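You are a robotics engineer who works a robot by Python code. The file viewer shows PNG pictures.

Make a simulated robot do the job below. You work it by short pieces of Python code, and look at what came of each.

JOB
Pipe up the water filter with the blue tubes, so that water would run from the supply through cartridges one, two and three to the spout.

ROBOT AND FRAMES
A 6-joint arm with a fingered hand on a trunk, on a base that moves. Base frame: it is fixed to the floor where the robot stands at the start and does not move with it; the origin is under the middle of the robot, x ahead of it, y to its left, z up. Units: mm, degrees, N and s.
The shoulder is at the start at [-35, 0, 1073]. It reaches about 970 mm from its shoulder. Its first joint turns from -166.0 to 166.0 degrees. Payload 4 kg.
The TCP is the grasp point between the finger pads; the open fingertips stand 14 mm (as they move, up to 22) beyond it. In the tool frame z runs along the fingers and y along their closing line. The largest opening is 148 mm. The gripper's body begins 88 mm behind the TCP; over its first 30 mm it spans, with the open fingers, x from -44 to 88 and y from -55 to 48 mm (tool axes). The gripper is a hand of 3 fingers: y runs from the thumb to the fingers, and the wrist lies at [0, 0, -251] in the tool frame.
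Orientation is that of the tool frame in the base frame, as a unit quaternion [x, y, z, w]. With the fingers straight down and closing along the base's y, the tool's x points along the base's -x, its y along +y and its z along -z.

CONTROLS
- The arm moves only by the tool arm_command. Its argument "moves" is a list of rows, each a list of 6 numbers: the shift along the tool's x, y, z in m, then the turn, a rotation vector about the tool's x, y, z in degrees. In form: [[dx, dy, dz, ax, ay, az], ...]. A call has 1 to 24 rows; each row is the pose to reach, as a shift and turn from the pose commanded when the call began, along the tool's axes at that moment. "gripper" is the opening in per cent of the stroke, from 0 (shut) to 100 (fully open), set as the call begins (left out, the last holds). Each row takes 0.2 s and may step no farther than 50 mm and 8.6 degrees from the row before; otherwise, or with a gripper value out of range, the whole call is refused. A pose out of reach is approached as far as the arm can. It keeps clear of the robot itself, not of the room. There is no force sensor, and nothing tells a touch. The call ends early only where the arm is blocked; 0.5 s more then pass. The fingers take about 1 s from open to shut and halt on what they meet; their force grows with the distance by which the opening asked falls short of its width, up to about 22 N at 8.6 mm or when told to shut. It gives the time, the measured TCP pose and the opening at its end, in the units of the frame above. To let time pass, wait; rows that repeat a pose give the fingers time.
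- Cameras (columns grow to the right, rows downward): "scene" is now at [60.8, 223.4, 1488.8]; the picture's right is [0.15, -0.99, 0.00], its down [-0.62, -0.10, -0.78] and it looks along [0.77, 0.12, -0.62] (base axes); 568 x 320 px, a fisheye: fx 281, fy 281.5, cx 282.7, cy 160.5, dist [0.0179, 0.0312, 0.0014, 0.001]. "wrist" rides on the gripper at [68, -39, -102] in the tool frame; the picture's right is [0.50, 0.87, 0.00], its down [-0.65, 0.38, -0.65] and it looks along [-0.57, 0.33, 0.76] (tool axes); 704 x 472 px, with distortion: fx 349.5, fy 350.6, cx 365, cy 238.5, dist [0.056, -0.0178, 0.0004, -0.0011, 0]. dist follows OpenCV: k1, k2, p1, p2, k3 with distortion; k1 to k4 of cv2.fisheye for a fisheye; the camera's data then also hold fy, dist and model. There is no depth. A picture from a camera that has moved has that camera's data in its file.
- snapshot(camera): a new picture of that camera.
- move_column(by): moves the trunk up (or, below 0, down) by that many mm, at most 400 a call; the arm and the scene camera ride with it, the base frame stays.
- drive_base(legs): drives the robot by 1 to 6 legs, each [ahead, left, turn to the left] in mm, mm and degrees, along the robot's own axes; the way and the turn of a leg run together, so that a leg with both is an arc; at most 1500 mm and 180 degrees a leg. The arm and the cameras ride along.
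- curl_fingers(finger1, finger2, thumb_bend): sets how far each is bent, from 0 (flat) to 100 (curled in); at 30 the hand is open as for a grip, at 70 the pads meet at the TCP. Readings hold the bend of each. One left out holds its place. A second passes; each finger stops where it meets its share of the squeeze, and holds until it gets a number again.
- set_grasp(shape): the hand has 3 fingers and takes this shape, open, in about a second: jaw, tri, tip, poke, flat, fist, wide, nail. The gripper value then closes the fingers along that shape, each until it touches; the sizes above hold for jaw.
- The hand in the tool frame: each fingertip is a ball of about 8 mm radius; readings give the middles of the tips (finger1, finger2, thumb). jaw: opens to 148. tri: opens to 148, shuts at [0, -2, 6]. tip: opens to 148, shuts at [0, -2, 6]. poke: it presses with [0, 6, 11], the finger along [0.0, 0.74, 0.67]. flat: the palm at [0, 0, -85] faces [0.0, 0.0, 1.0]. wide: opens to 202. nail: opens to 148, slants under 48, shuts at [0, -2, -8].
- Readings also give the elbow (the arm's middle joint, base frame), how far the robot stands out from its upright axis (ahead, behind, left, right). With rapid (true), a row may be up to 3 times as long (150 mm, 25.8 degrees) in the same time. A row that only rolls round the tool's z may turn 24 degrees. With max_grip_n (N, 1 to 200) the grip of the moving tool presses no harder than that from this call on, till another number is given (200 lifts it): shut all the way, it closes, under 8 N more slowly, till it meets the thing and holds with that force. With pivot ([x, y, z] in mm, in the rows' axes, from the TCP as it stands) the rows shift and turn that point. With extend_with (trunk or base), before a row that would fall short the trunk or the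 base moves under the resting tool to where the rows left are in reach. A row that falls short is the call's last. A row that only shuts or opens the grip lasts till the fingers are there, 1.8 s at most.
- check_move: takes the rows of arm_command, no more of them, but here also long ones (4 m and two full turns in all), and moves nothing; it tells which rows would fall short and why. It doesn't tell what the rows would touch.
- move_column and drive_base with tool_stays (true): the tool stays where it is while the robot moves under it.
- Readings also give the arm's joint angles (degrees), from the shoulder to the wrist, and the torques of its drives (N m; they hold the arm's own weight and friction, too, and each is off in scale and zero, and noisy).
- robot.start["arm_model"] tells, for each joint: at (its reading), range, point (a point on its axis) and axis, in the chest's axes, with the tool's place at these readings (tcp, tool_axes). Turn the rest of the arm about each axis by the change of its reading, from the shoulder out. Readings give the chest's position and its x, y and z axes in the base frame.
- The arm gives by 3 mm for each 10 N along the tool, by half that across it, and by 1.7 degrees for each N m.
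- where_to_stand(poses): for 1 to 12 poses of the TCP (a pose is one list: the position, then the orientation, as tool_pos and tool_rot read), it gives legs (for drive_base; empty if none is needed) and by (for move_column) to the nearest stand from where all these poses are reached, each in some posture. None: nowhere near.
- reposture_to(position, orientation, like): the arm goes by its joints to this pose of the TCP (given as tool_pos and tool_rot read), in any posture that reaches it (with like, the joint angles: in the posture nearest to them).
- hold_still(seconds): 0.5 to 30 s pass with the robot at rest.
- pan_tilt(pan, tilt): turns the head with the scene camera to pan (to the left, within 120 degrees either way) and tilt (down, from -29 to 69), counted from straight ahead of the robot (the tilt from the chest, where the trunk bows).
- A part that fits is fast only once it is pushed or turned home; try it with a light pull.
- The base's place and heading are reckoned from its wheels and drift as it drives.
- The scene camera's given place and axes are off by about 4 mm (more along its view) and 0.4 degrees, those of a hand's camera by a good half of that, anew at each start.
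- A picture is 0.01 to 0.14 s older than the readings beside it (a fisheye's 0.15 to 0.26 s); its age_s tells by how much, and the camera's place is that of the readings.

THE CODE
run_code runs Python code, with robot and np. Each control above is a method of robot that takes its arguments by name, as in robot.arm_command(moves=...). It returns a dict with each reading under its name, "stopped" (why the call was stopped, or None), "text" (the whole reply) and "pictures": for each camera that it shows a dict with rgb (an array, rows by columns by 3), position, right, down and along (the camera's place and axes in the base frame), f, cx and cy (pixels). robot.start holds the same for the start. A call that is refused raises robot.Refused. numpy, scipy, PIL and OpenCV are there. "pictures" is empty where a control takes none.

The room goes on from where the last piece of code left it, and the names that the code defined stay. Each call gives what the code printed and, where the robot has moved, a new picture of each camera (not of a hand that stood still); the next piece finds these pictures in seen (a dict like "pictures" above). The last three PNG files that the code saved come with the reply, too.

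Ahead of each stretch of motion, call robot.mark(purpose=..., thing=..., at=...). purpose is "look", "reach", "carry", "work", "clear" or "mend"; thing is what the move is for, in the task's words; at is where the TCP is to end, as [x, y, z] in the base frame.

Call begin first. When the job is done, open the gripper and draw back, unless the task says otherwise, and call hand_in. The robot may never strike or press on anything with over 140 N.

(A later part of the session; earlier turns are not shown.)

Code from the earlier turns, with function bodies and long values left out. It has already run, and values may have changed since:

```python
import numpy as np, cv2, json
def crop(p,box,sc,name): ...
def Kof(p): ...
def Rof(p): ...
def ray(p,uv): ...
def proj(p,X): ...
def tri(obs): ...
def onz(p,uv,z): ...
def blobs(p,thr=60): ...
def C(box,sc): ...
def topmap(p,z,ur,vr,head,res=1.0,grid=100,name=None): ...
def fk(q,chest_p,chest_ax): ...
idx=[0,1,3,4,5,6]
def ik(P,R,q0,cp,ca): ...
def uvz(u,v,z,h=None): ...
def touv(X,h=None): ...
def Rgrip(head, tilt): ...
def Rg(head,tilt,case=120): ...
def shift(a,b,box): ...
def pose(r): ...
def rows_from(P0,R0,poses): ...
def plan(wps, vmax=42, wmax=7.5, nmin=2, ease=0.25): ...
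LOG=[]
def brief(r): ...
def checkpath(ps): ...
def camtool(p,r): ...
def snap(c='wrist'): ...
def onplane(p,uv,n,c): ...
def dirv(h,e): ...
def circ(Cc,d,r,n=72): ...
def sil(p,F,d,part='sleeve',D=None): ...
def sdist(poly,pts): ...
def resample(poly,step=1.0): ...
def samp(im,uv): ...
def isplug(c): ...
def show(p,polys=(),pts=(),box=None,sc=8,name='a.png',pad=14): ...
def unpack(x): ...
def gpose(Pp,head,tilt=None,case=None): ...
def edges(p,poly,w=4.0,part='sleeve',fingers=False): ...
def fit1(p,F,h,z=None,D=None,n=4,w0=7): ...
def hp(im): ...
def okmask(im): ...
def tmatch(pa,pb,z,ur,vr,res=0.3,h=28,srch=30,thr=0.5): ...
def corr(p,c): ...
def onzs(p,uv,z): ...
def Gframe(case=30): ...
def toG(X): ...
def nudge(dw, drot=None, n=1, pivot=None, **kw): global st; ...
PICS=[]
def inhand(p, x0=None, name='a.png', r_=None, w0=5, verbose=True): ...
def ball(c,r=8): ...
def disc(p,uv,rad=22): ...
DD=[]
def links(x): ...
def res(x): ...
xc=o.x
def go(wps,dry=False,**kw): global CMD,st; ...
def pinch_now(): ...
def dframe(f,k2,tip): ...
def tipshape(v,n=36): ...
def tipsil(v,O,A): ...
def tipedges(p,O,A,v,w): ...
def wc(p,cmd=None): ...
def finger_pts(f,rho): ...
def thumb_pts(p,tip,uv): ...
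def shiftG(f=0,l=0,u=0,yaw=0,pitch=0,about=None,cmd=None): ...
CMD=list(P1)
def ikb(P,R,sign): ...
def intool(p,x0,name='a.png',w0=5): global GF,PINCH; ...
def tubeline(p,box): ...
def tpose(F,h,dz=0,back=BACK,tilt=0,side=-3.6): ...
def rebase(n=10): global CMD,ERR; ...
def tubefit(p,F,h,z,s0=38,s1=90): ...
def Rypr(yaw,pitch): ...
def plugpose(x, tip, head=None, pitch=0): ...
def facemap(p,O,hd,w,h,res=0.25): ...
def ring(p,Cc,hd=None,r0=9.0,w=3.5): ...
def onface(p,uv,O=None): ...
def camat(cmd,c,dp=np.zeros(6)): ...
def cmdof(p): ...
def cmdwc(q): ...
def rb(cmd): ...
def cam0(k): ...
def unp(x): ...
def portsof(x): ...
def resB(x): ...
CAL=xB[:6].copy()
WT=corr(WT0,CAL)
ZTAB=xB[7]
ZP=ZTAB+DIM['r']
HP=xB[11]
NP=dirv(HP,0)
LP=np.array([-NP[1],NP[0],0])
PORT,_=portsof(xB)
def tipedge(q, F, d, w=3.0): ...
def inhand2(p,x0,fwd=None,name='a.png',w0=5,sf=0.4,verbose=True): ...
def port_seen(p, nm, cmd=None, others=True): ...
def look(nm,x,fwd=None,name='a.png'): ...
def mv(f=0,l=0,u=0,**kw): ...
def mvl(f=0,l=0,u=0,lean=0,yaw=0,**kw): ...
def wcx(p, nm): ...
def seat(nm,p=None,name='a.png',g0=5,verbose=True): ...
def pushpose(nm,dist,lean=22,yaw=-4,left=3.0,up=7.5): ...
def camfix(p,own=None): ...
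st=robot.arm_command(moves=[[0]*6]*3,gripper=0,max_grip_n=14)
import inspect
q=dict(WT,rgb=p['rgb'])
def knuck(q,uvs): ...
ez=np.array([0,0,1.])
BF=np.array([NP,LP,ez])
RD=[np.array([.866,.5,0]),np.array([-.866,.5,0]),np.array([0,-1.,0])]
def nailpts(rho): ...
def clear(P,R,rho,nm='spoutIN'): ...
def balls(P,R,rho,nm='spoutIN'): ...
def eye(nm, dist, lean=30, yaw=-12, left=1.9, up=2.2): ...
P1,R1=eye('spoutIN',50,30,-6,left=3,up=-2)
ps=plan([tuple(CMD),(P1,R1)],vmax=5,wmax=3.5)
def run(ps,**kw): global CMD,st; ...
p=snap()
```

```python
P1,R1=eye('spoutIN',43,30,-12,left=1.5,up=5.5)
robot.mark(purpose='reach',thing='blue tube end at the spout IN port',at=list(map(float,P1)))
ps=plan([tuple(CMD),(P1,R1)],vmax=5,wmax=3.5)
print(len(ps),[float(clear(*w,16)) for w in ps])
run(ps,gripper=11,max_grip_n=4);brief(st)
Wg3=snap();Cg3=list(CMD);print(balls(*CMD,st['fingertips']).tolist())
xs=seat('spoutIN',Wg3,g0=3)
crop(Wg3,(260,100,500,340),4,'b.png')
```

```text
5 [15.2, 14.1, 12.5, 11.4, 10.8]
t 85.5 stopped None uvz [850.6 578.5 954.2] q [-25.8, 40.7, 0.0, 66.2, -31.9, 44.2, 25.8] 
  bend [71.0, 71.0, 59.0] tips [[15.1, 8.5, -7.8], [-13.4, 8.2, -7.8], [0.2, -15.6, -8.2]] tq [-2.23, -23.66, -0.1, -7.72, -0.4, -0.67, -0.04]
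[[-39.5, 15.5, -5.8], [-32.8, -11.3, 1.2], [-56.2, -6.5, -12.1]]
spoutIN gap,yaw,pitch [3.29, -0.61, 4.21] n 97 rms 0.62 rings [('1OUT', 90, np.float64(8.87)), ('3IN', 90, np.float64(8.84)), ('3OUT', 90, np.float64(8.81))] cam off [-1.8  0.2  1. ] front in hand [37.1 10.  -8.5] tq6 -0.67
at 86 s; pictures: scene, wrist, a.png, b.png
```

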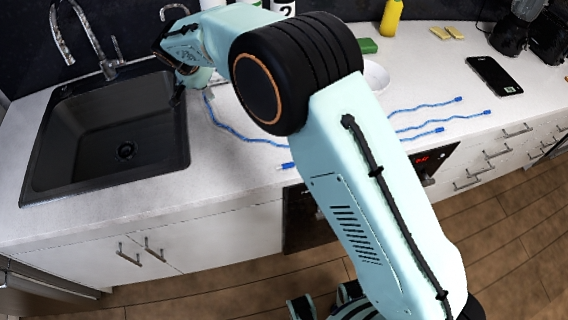

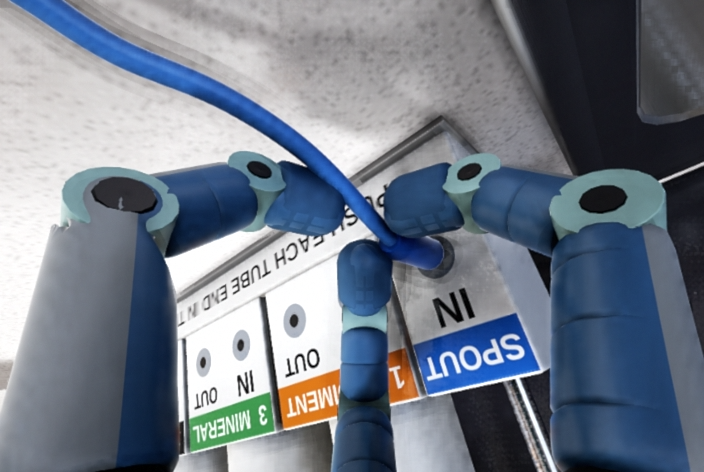

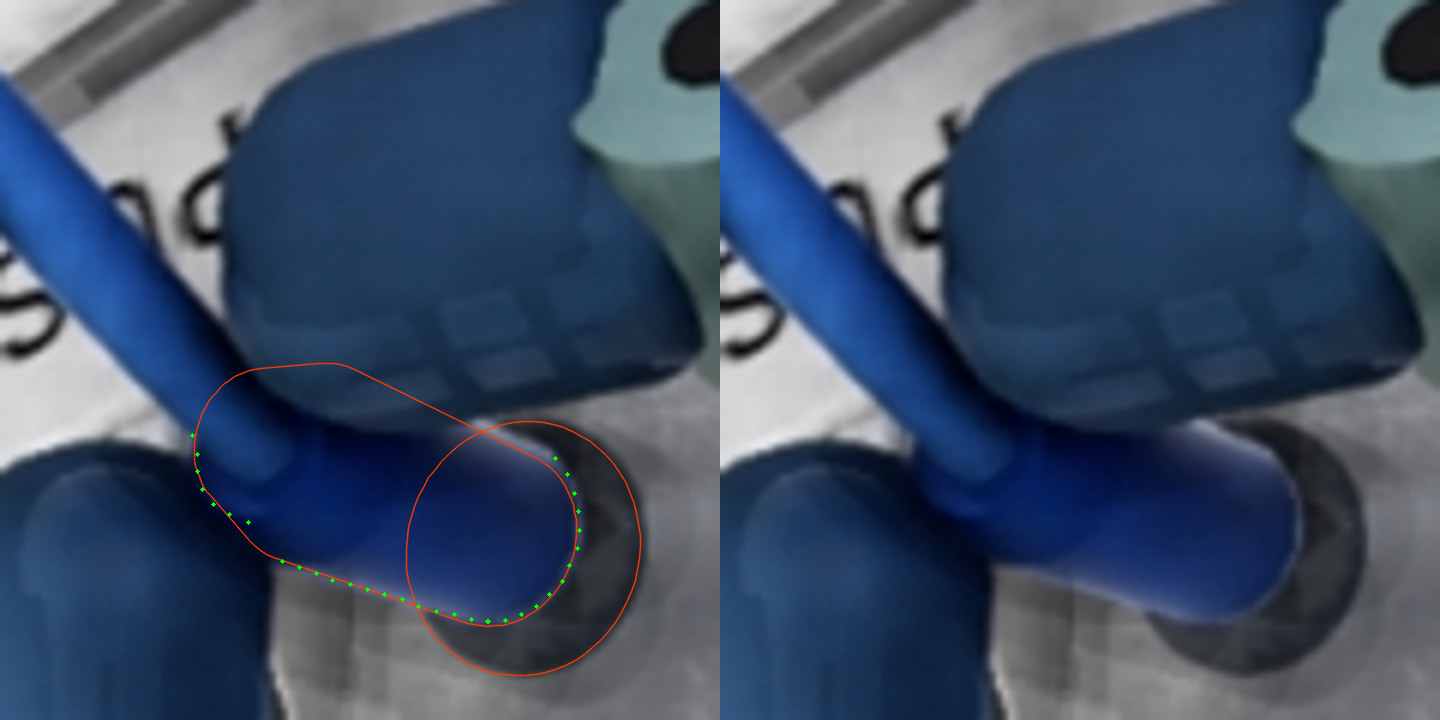

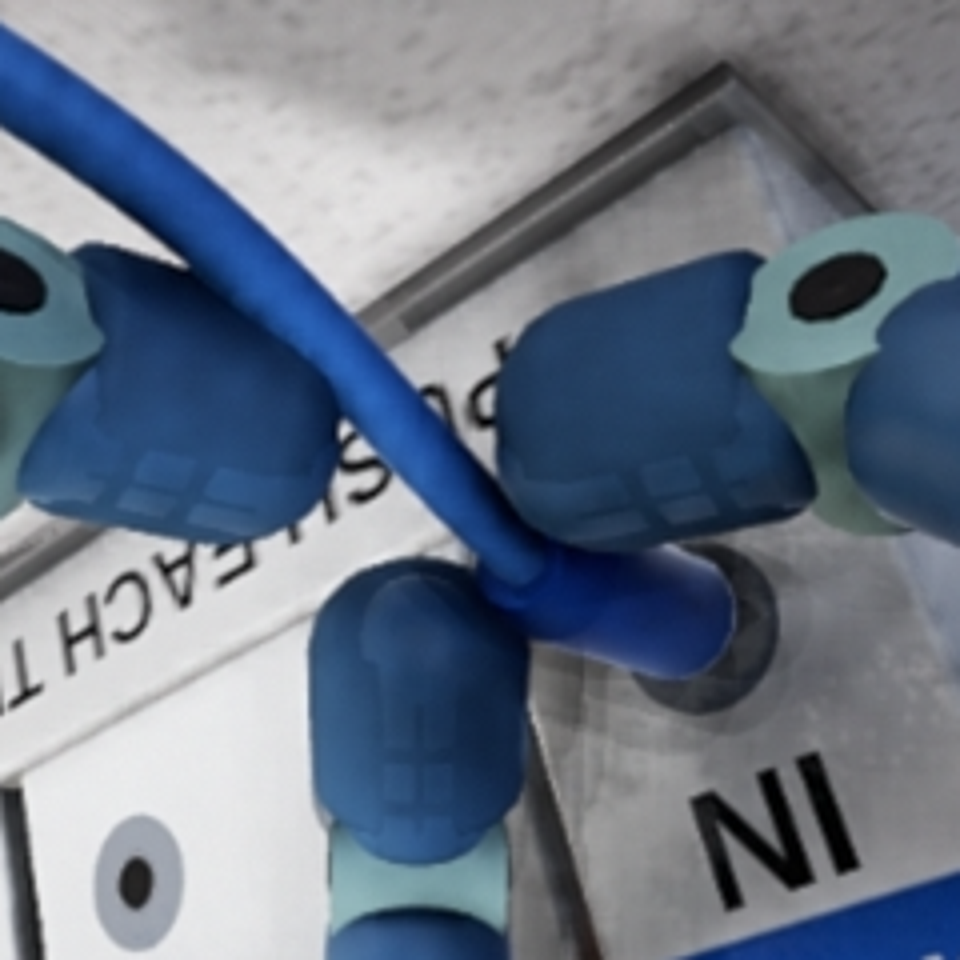

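```python
robot.mark(purpose='work',thing='blue tube end at the spout IN port',at=list(map(float,eye('spoutIN',38,30,-12,1.5,2.5)[0])))
run([tuple(CMD)]*3+[(CMD[0]+[0,0,1.],CMD[1]),(CMD[0]+[0,0,2.],CMD[1])],gripper=0,max_grip_n=4);brief(st)
Wg4=snap();Cg4=list(CMD);print(balls(*CMD,st['fingertips']).tolist())
xs=seat('spoutIN',Wg4,g0=3)
crop(Wg4,(260,100,500,340),4,'b.png')
```

```text
t 87.2 stopped None uvz [851.  579.  955.8] q [-25.9, 40.6, 0.0, 66.0, -31.8, 44.3, 25.8] 
  bend [72.0, 74.0, 61.0] tips [[12.2, 5.6, -6.9], [-6.7, 1.6, -6.2], [0.1, -13.1, -7.9]] tq [-3.13, -22.31, -0.03, -7.84, -0.08, -0.54, -0.11]
[[-40.7, 11.7, -5.1], [-39.1, -7.4, -2.7], [-53.9, -5.8, -9.3]]
spoutIN gap,yaw,pitch [4.15, -4.14, 2.37] n 76 rms 0.58 rings [('1OUT', 90, np.float64(8.88)), ('3IN', 90, np.float64(8.83)), ('3OUT', 90, np.float64(8.81))] cam off [-1.8  0.8  0.7] front in hand [35.6  9.4 -9.5] tq6 -0.54
at 87 s; pictures: scene, wrist, a.png, b.png
```

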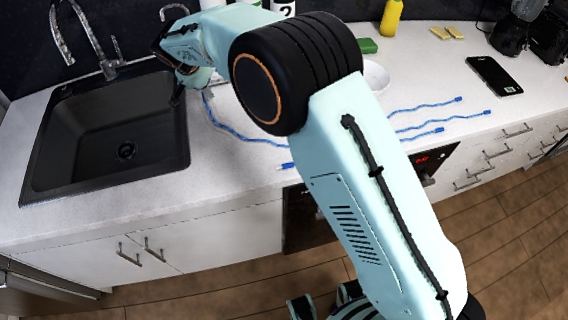

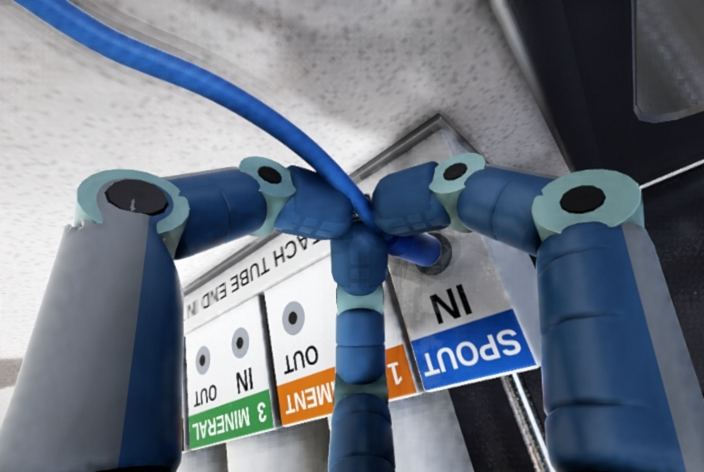

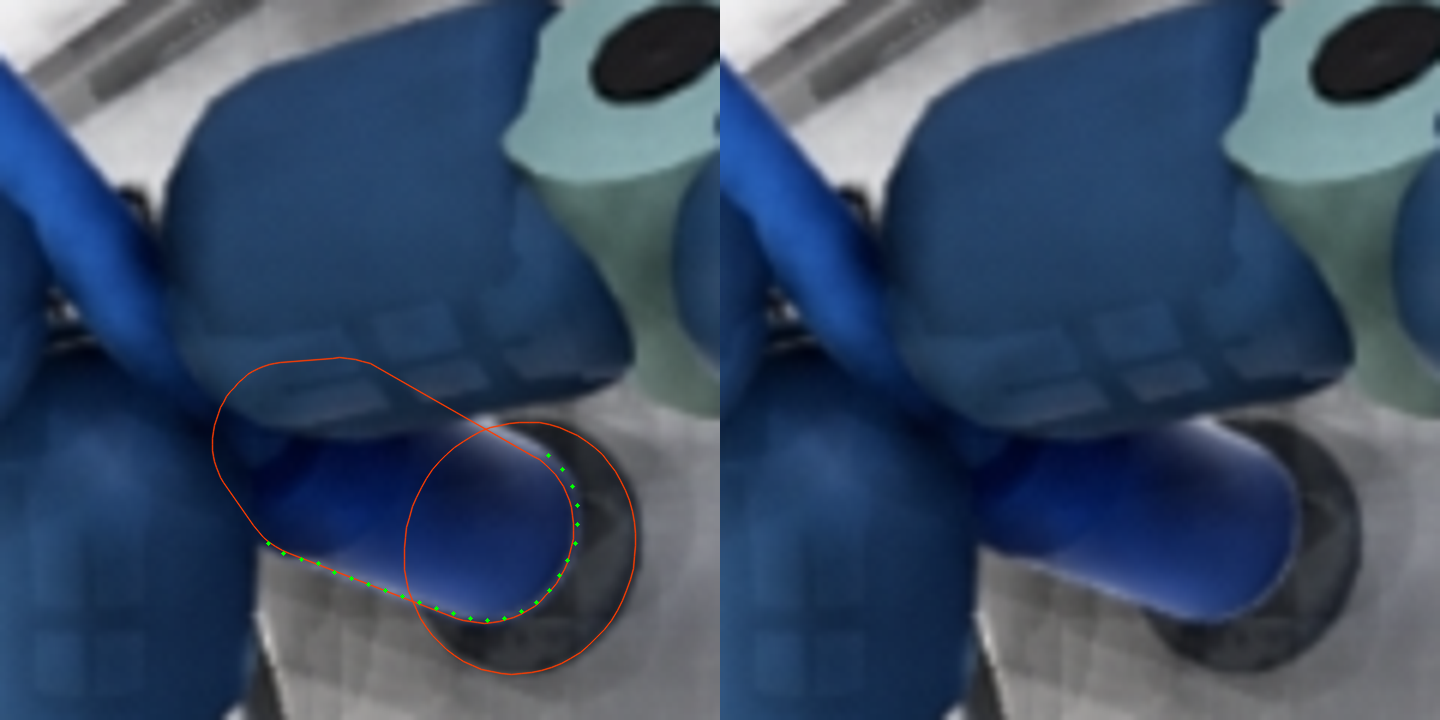

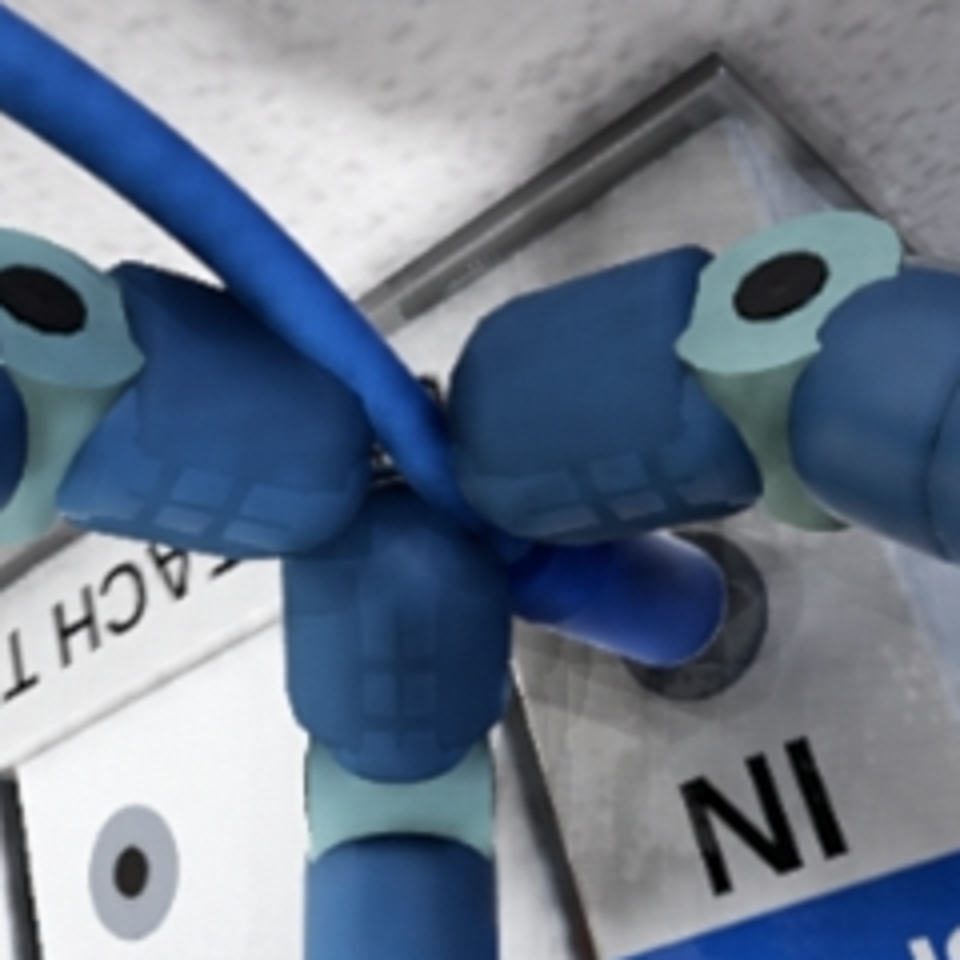

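```python
def step(f=0,l=0,u=0,n=2,nm='spoutIN',pic=True,**kw):
    P0=CMD[0];d=f*NP+l*LP+u*ez
    run([(P0+d*(i+1)/n,CMD[1]) for i in range(n)],**kw)
    P,R=pose(st)
    print('t',st['clock'],'stop',st['stopped'],'cmd',(BF@(CMD[0]-PORT[nm])).round(1),'meas',(BF@(P-PORT[nm])).round(1),'balls',balls(*CMD,st['fingertips'],nm).tolist(),'tq',st['joint torques'])
    if pic:
        p=snap();PICS.append((p,list(CMD)));x=seat(nm,p,g0=3);return p
PICS=[]
p=step(4,-1.2,2,n=3)
crop(p,(260,100,500,340),4,'b.png')
```

```text
t 88.1 stop None cmd [-35.1  -3.5  -8.4] meas [-37.6  -2.8 -10.1] balls [[-38.0, 9.4, -3.5], [-36.0, -8.8, -0.3], [-51.2, -7.6, -7.9]] tq [-0.96, -23.89, -0.17, -9.47, -0.58, -1.05, -0.1]
spoutIN gap,yaw,pitch [4.05, -4.87, 0.21] n 74 rms 0.48 rings [('spoutIN', 24, np.float64(8.86)), ('1OUT', 90, np.float64(8.74)), ('3IN', 90, np.float64(8.72)), ('3OUT', 90, np.float64(8.7))] cam off [-3.5  1.6  0.4] front in hand [32.9  9.4 -9.8] tq6 -1.05
at 88 s; pictures: scene, wrist, a.png, b.png
```

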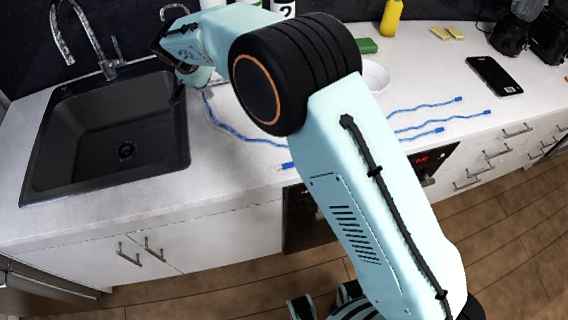

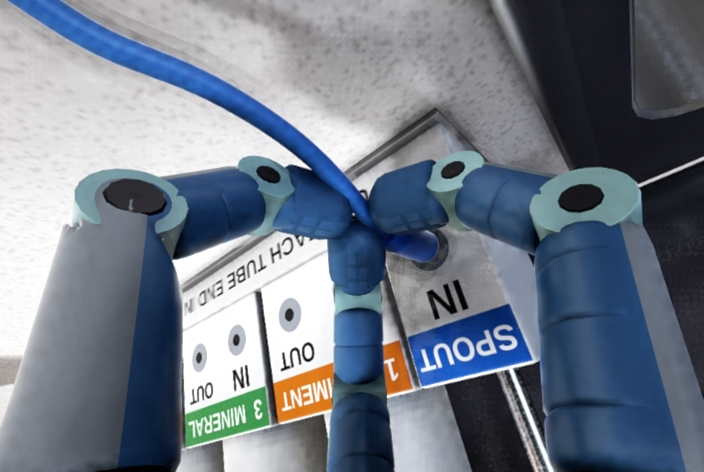

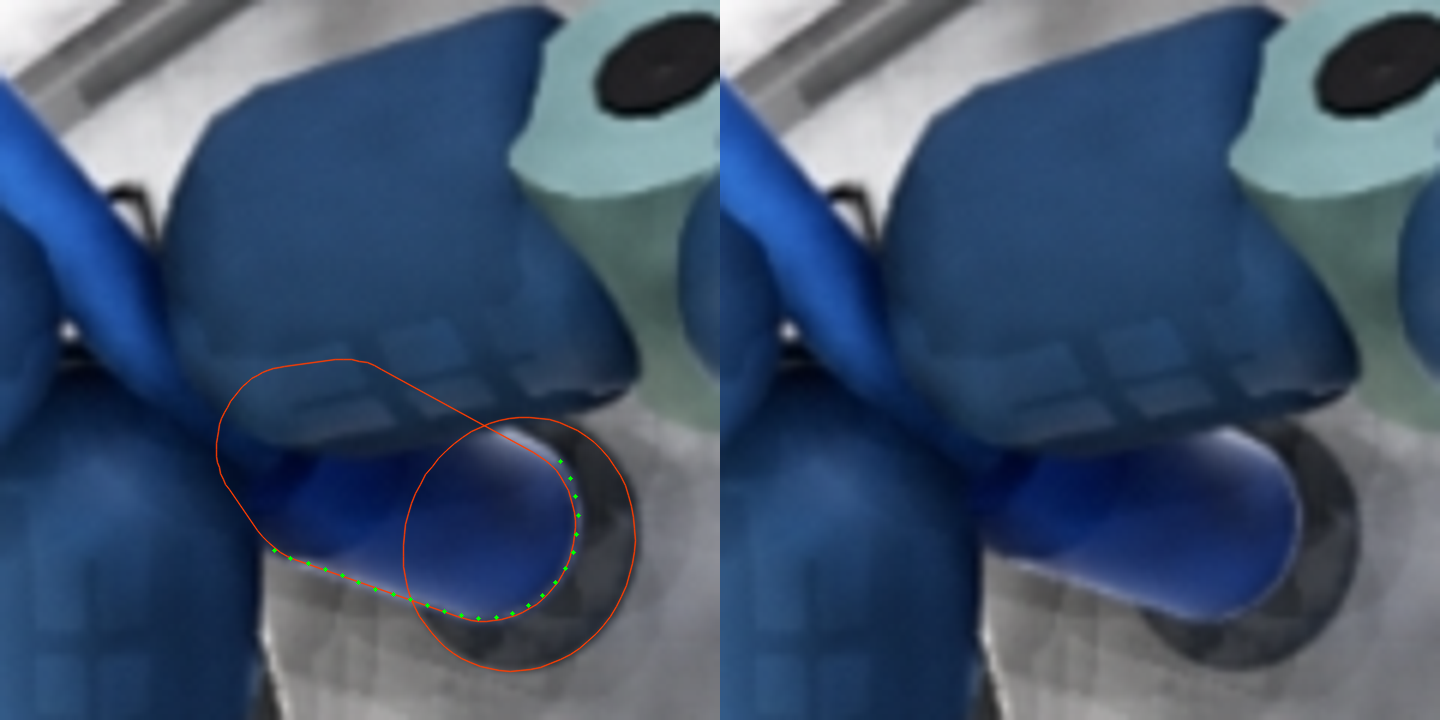

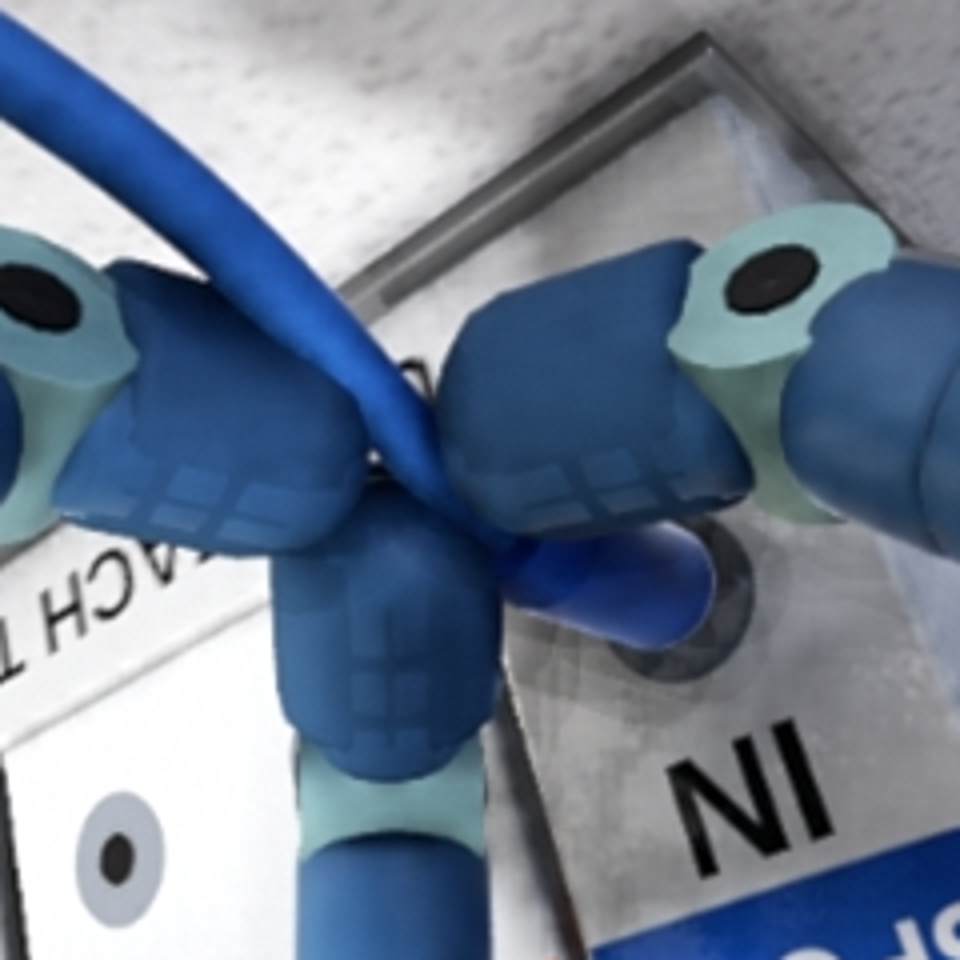

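```python
p=step(6,-1.0,0.5,n=3)
crop(p,(260,100,500,340),4,'b.png')
```

```text
t 91.6 stop None cmd [-29.1  -4.5  -7.9] meas [-32.8  -4.   -9. ] balls [[-34.4, 9.6, -3.4], [-33.0, -8.2, -0.2], [-44.2, -8.2, -6.3]] tq [1.17, -25.08, -0.03, -10.81, -1.39, -2.24, 0.02]
spoutIN gap,yaw,pitch [5.49, -7.42, -0.24] n 75 rms 0.49 rings [('spoutIN', 32, np.float64(8.68)), ('1OUT', 90, np.float64(8.54)), ('3IN', 90, np.float64(8.53))] cam off [-6.2  1.9  0.5] front in hand [28.4  9.5 -7.8] tq6 -2.24
at 92 s; pictures: scene, wrist, a.png, b.png
```

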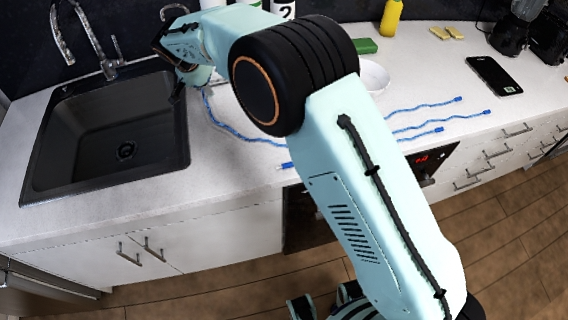

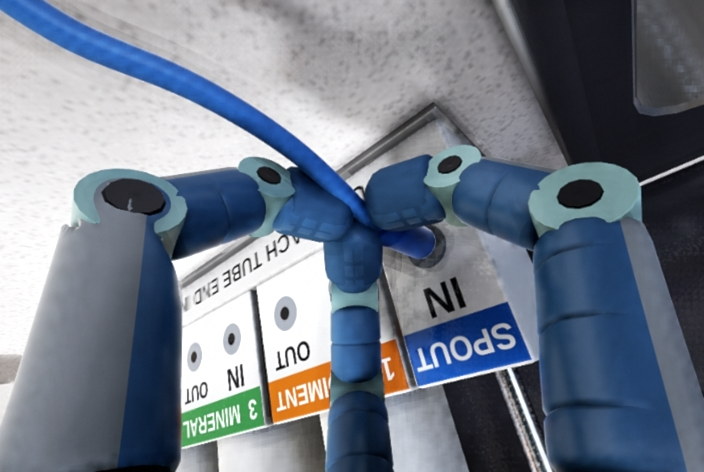

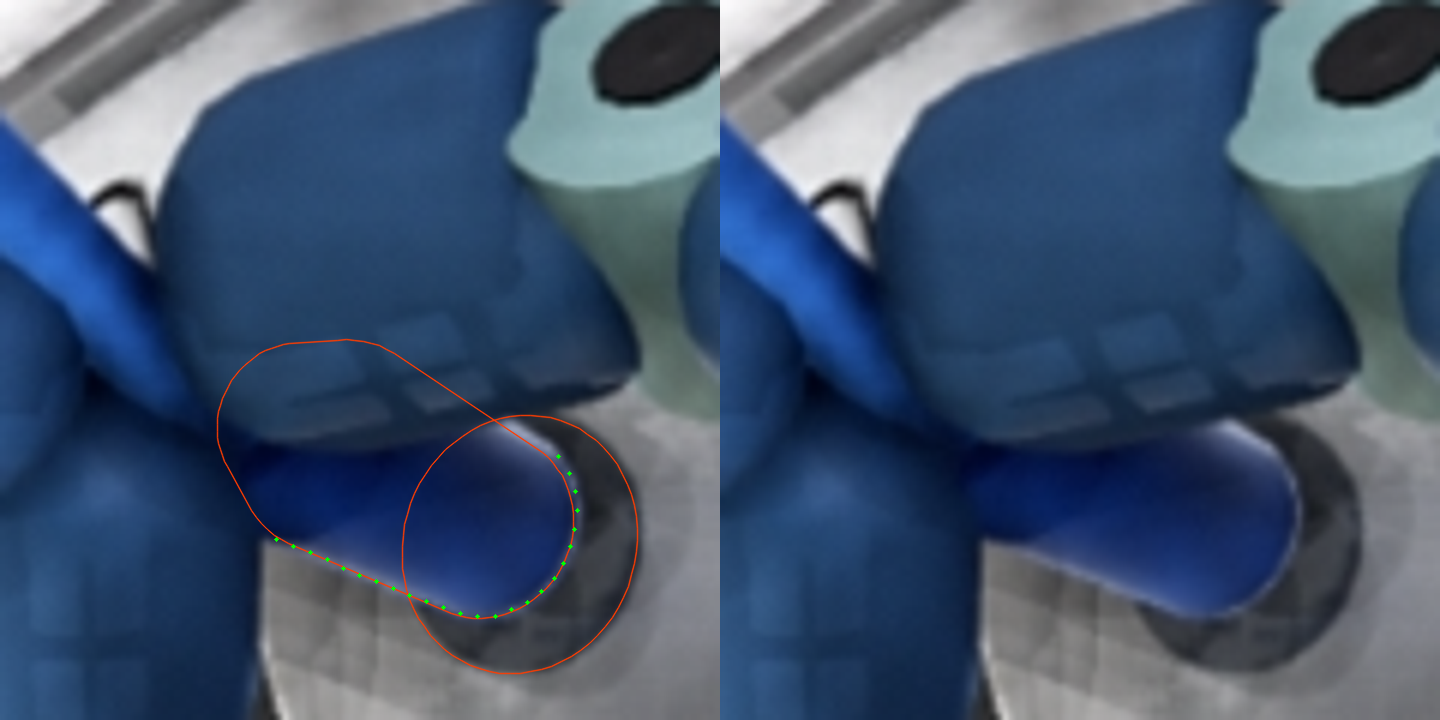

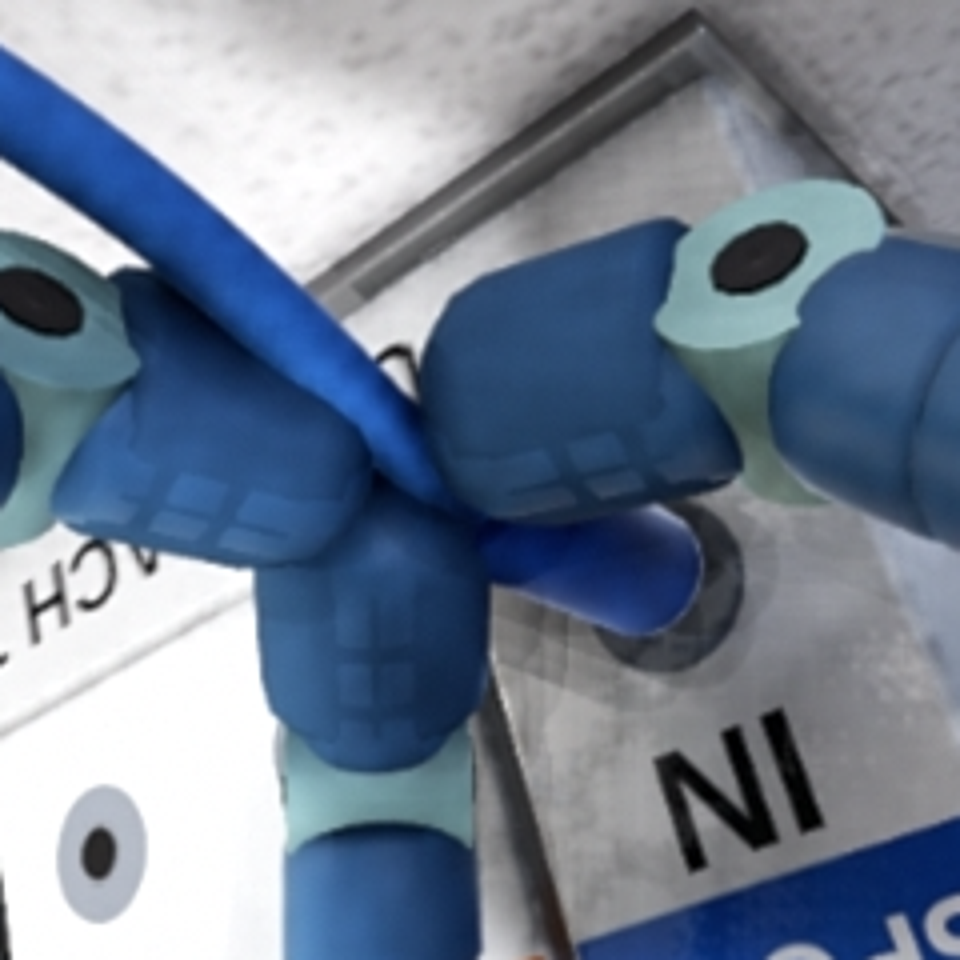

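```python
def jac(q):
    cp_,ca_=np.array(st['chest position']),st['chest axes'];P0=fk(np.array(q,float),cp_,ca_)[0];J=[]
    for i in idx:
        q2=np.array(q,float);q2[i]+=.01;J.append((fk(q2,cp_,ca_)[0]-P0)/np.radians(.01)/1000)
    return np.array(J)
TQ0=np.array([-2.5,-22.9,0,-7.8,-0.25,-0.55,-0.08])
def force(s=None,t0=None):
    s=st if s is None else s;t0=TQ0 if t0 is None else t0
    J=jac(s['joint angles'])@BF.T;d=(np.array(s['joint torques'])-t0)[idx];w=1/np.array([.9,1.2,.6,.2,.15,.1])
    return np.linalg.lstsq(J*w[:,None],d*w,rcond=None)[0].round(1)
print((jac(st['joint angles'])@BF.T).round(3));print([force(l).tolist() for l in LOG[-4:]])
p=step(6,-3.0,1,n=3,max_grip_n=6);print(force())
crop(p,(260,100,500,340),4,'b.png')
```

```text
[[ 0.2 -0.7 -0. ]
 [-0.1  0.  -0.7]
 [-0.3 -0.1 -0.4]
 [-0.1  0.1 -0.1]
 [-0.2 -0.2 -0.1]
 [-0.  -0.  -0. ]]
[[0.7, -0.2, 0.2], [-0.6, 0.7, -0.2], [3.2, -0.5, 1.1], [10.8, -0.9, 0.2]]
t 92.7 stop None cmd [-23.1  -7.5  -6.9] meas [-28.   -7.6  -5.5] balls [[-29.3, 6.4, -3.1], [-27.9, -11.7, 0.8], [-38.2, -11.2, -5.3]] tq [2.91, -26.06, -0.11, -11.38, -1.78, -2.31, 0.05]
spoutIN gap,yaw,pitch [-0.17, -2.18, -0.95] n 66 rms 0.33 rings [('1IN', 23, np.float64(8.64)), ('1OUT', 90, np.float64(8.58)), ('3IN', 90, np.float64(8.59))] cam off [-5.1  2.   1. ] front in hand [26.  11.3 -8.2] tq6 -2.31
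[12.3 -2.6  1.1]
at 93 s; pictures: scene, wrist, a.png, b.png
```

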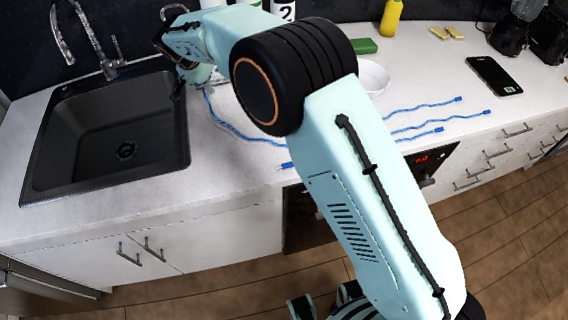

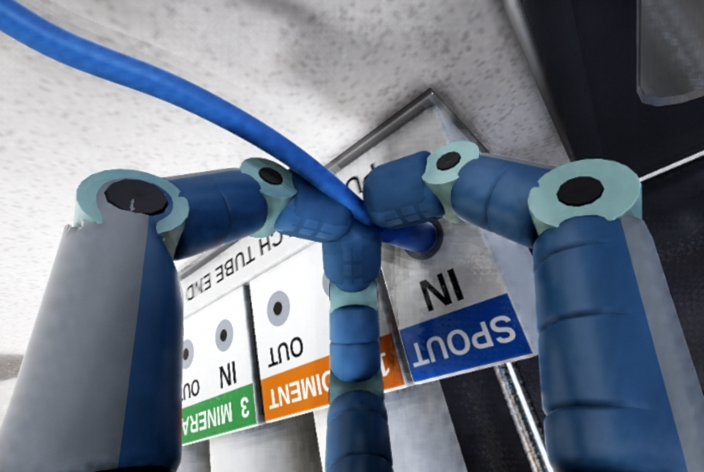

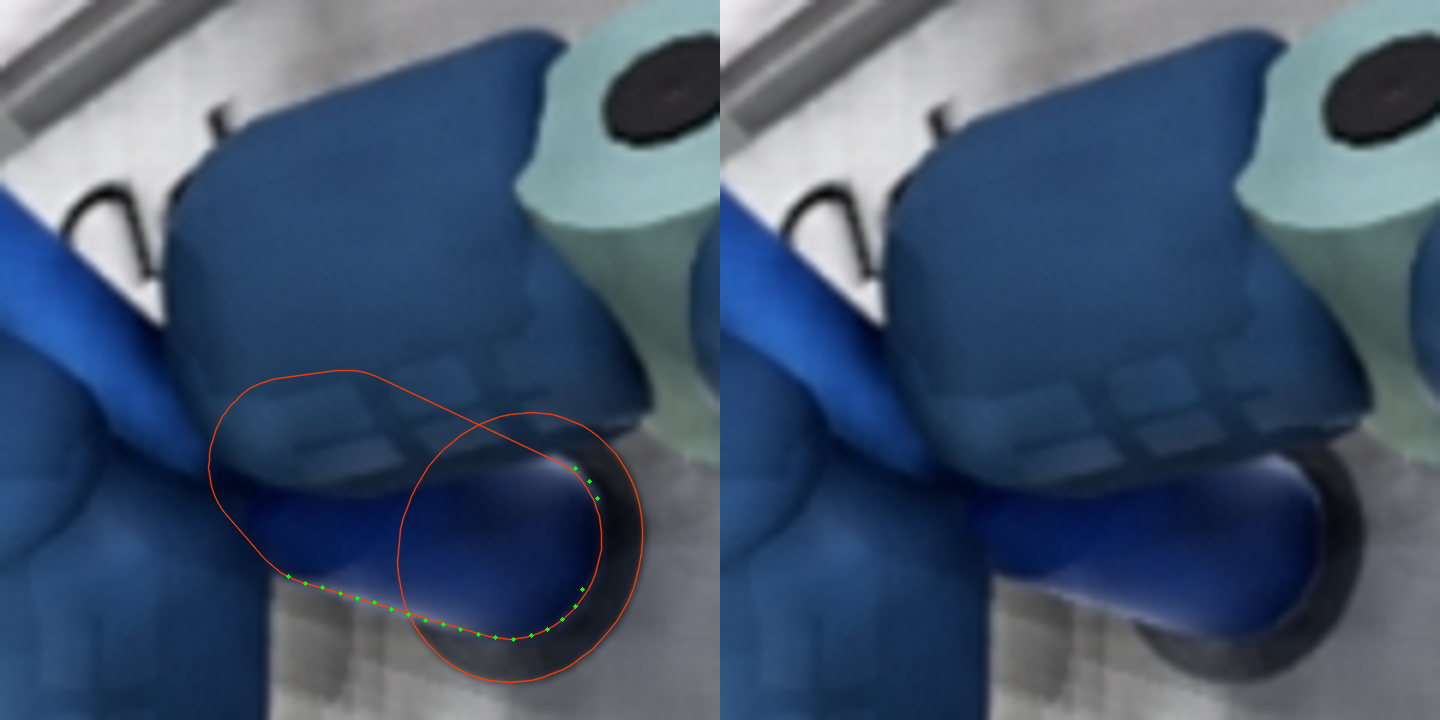

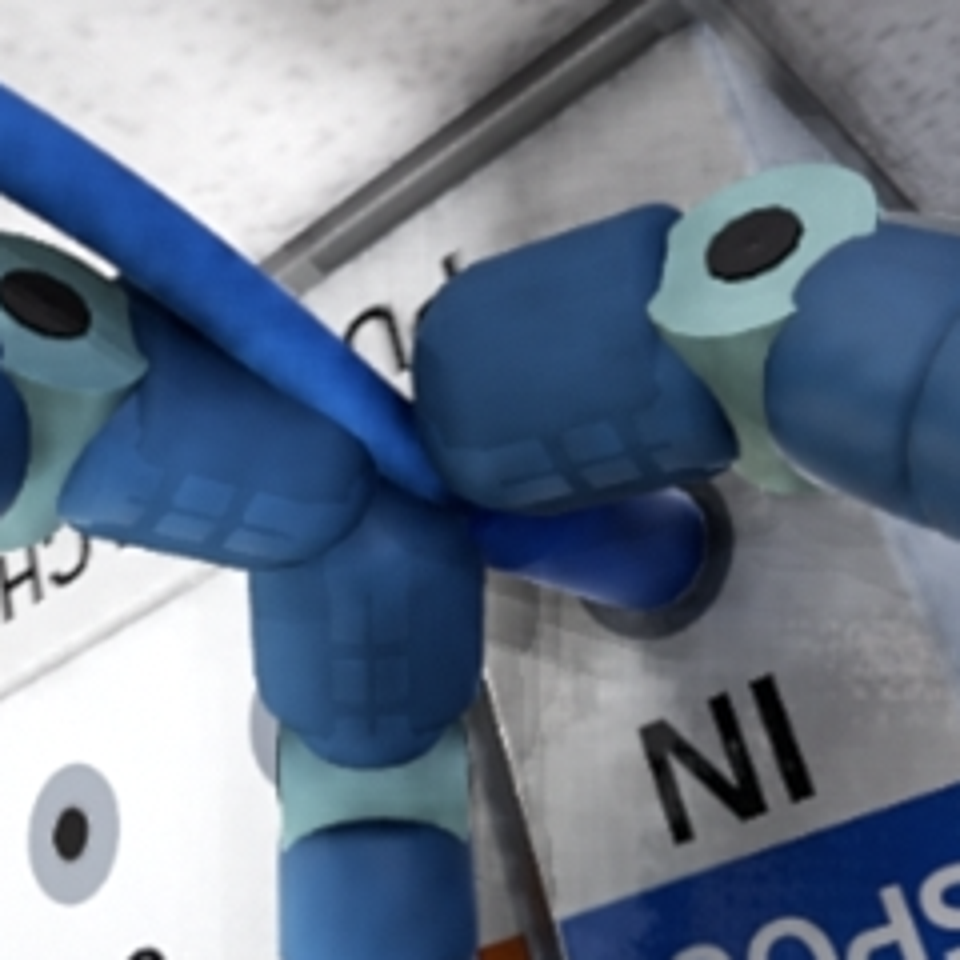

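```python
robot.mark(purpose='work',thing='light pull on the tube at the spout IN port',at=list(map(float,CMD[0]-19*NP+3.5*LP)))
p=step(-19,3.5,-0.5,n=4,max_grip_n=4);print(force())
crop(p,(260,100,500,340),4,'b.png')
```

```text
t 93.9 stop None cmd [-42.1  -4.   -7.4] meas [-38.5  -5.1  -7.1] balls [[-42.6, 11.1, -2.3], [-41.9, -7.8, 0.4], [-54.5, -5.7, -3.2]] tq [-4.93, -21.8, -0.1, -4.63, 0.67, 1.14, -0.08]
spoutIN gap,yaw,pitch [-0.1, -5.09, 1.38] n 73 rms 0.74 rings [('1OUT', 90, np.float64(9.13)), ('3IN', 90, np.float64(9.1))] cam off [2.  0.4 0.7] front in hand [ 36.8  11.9 -13.4] tq6 1.14
[-10.1  -0.3   0.2]
at 94 s; pictures: scene, wrist, a.png, b.png
```

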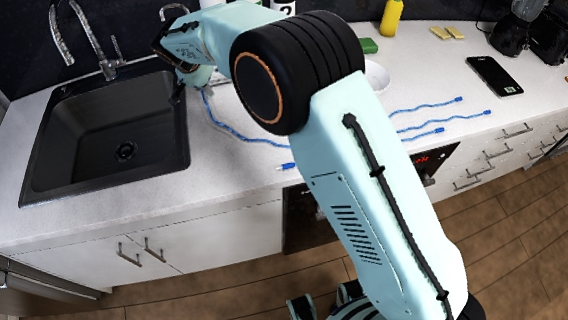

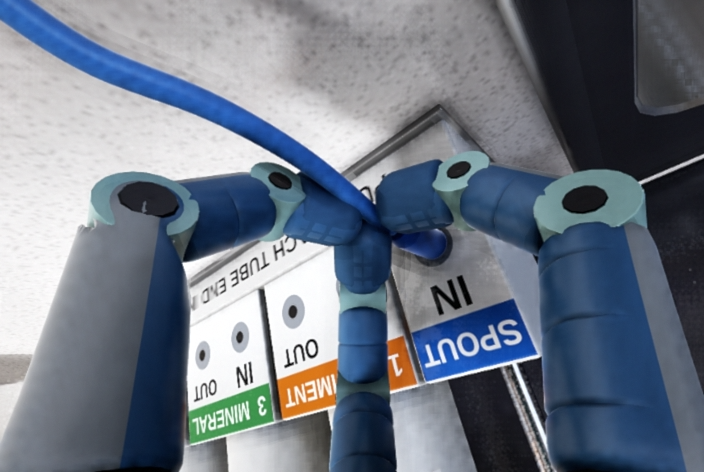

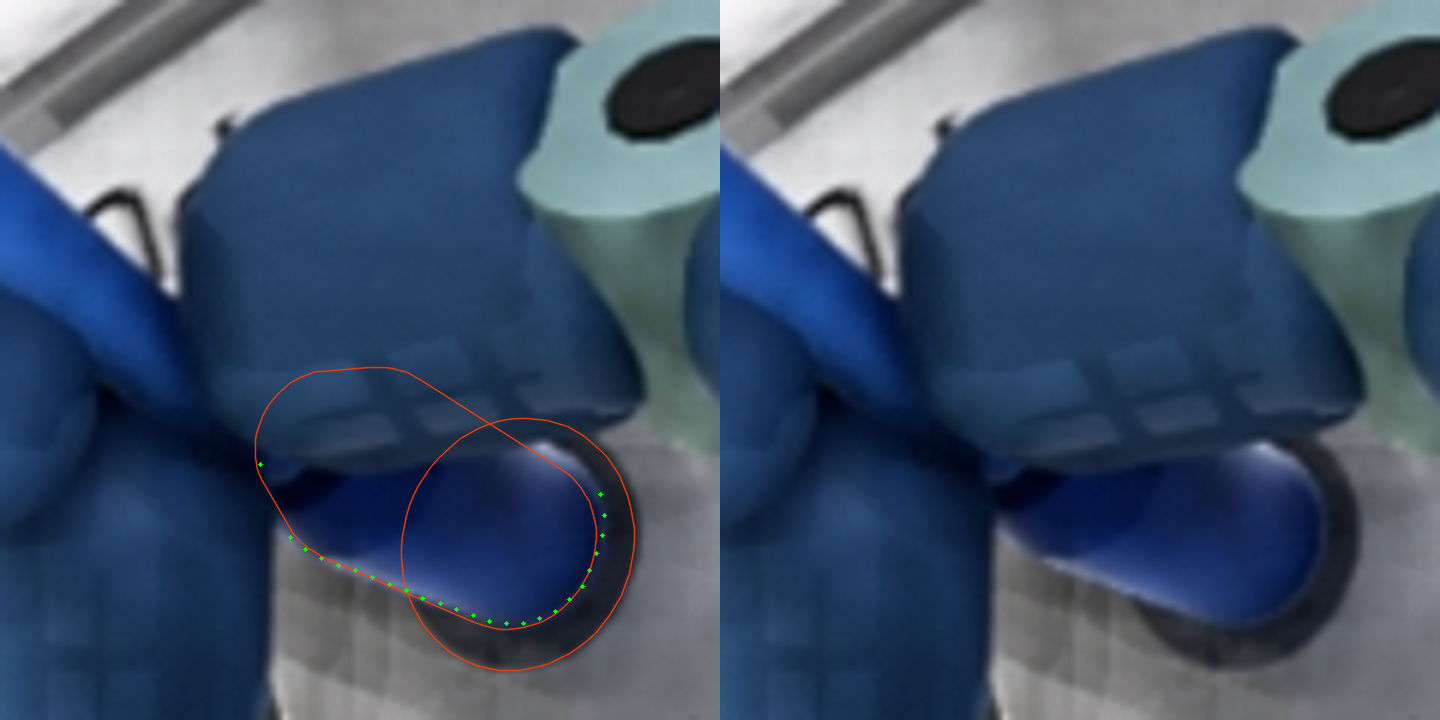

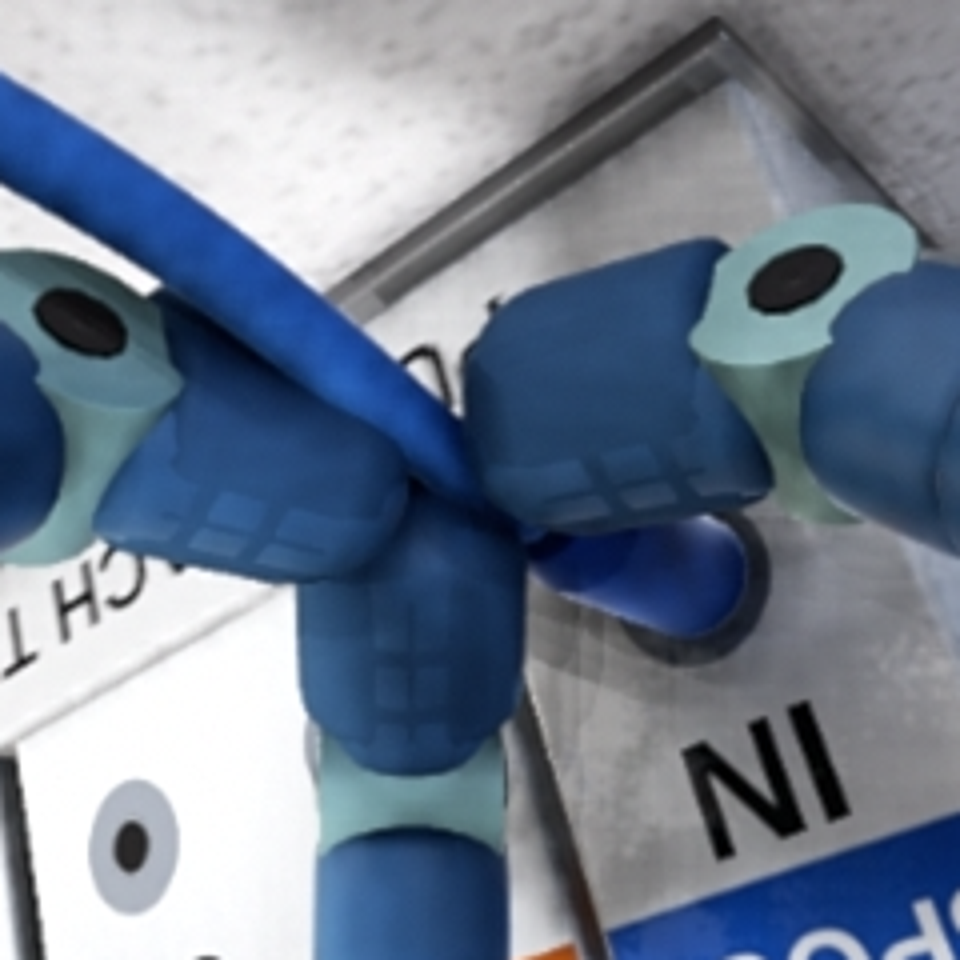

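```python
ps_=seen['scene'];Wpull=p
topmap(ps_,ZTAB+3,(500,920),(-330,680),13,0.7,50,'a.png');
print(force(LOG[-1]))
```

```text
[-10.1  -0.3   0.2]
at 94 s; pictures: a.png
```

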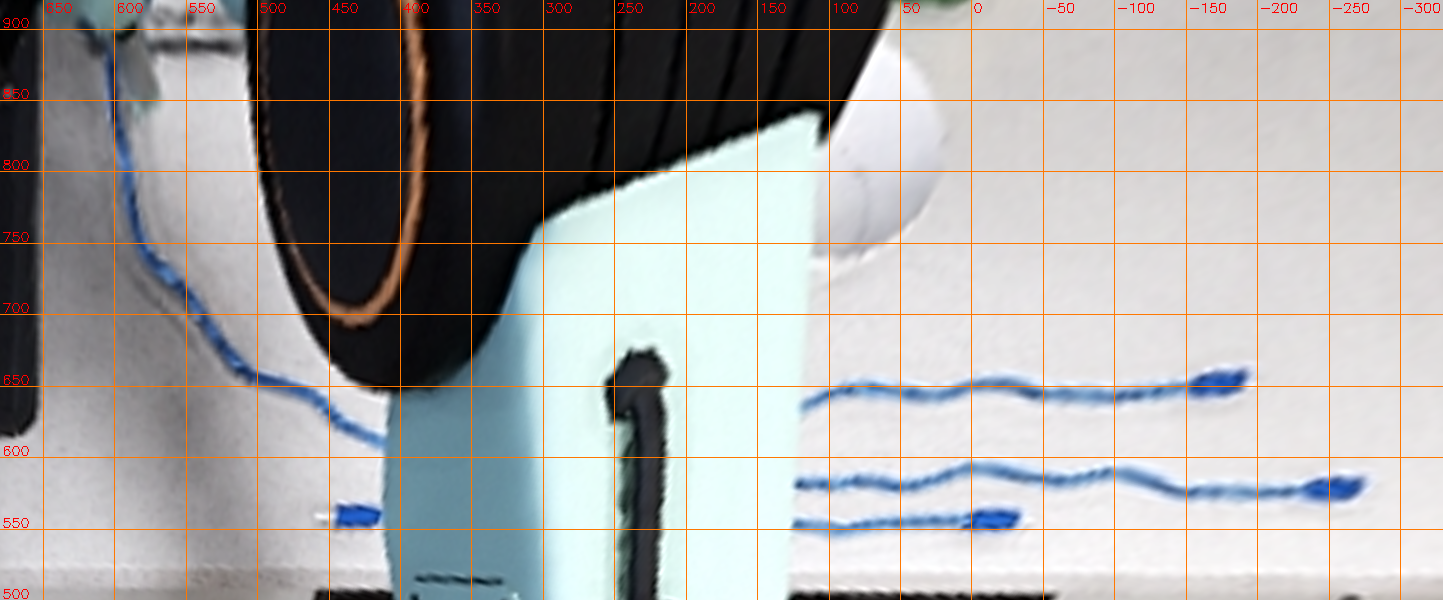

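```python
def leave(nm): return [eye(nm,60,20,-3,left=7,up=0),eye(nm,100,6,-6,left=16,up=-32)]
Fg=uvz(592,312,ZP);hg=-88
wps=leave('spoutIN')+[tpose(Fg,hg,62,back=52,side=-4.4)]
ps=go(wps,dry=True,vmax=40,wmax=9)
print([float(clear(*w,24)) for w in ps[:8]]);print([touv(w[0]).round(0).tolist() for w in ps])
```

```text
n 16 qmin [-25.3   8.8   0.   54.4 -27.9  45.   -0.6   0. ] qmax [ -3.3  40.8   0.  110.2  -0.7  69.6  74.2   0. ] end [ -3.3   8.8   0.  110.2  -0.7  51.2  74.2   0. ]
[8.2, 10.4, 19.9, 49.2, 74.1, 100.1, 125.3, 139.3]
[[847.0, 578.0, 959.0], [839.0, 577.0, 959.0], [822.0, 573.0, 967.0], [795.0, 568.0, 990.0], [773.0, 560.0, 991.0], [751.0, 550.0, 991.0], [731.0, 538.0, 991.0], [711.0, 524.0, 990.0], [691.0, 508.0, 990.0], [673.0, 490.0, 989.0], [655.0, 469.0, 988.0], [639.0, 447.0, 986.0], [624.0, 422.0, 984.0], [611.0, 396.0, 982.0], [602.0, 374.0, 979.0], [598.0, 364.0, 978.0]]
at 94 s; pictures: none, as the robot has not moved
```

```python
def runall(ps,**kw):
    o=checkpath(ps);assert o[:,-1].max()<3,'reach'
    k=int(np.ceil(len(ps)/24));m=int(np.ceil(len(ps)/k))
    for i in range(k):
        run(ps[i*m:(i+1)*m],**kw)
        if st['stopped']: break
    brief(st)
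ps=[(CMD[0]-1*LP,CMD[1])]+plan([(CMD[0]-1*LP,CMD[1])]+wps,vmax=40,wmax=7.8)
robot.mark(purpose='clear',thing='blue tube end at the spout IN port',at=list(map(float,wps[1][0])))
ps=[(P,R) for P,R in ps]
robot.mark(purpose='reach',thing='free end of the first blue tube',at=list(map(float,ps[-1][0])))
runall(ps,gripper=21,max_grip_n=4)
p=snap();c_=wc(p);topmap(c_,ZP,(520,700),(230,470),13,0.25,20,'a.png');
```

```text
n 19 qmin [-25.9   8.8   0.   56.2 -32.2  43.6  -0.    0. ] qmax [ -3.3  40.7   0.  110.2  -0.7  69.9  74.2   0. ] end [ -3.3   8.8   0.  110.2  -0.7  51.2  74.2   0. ]
t 98.8 stopped None uvz [598.1 363.3 978.2] q [-3.4, 8.9, 0.0, 109.9, -0.9, 51.7, 74.5] 
  bend [66.0, 67.0, 55.0] tips [[21.4, 11.9, -7.0], [-20.0, 10.8, -8.7], [0.5, -23.6, -7.7]] tq [-0.8, -13.66, -0.12, -6.35, -0.01, 0.01, -0.1]
at 99 s; pictures: scene, wrist, a.png
```

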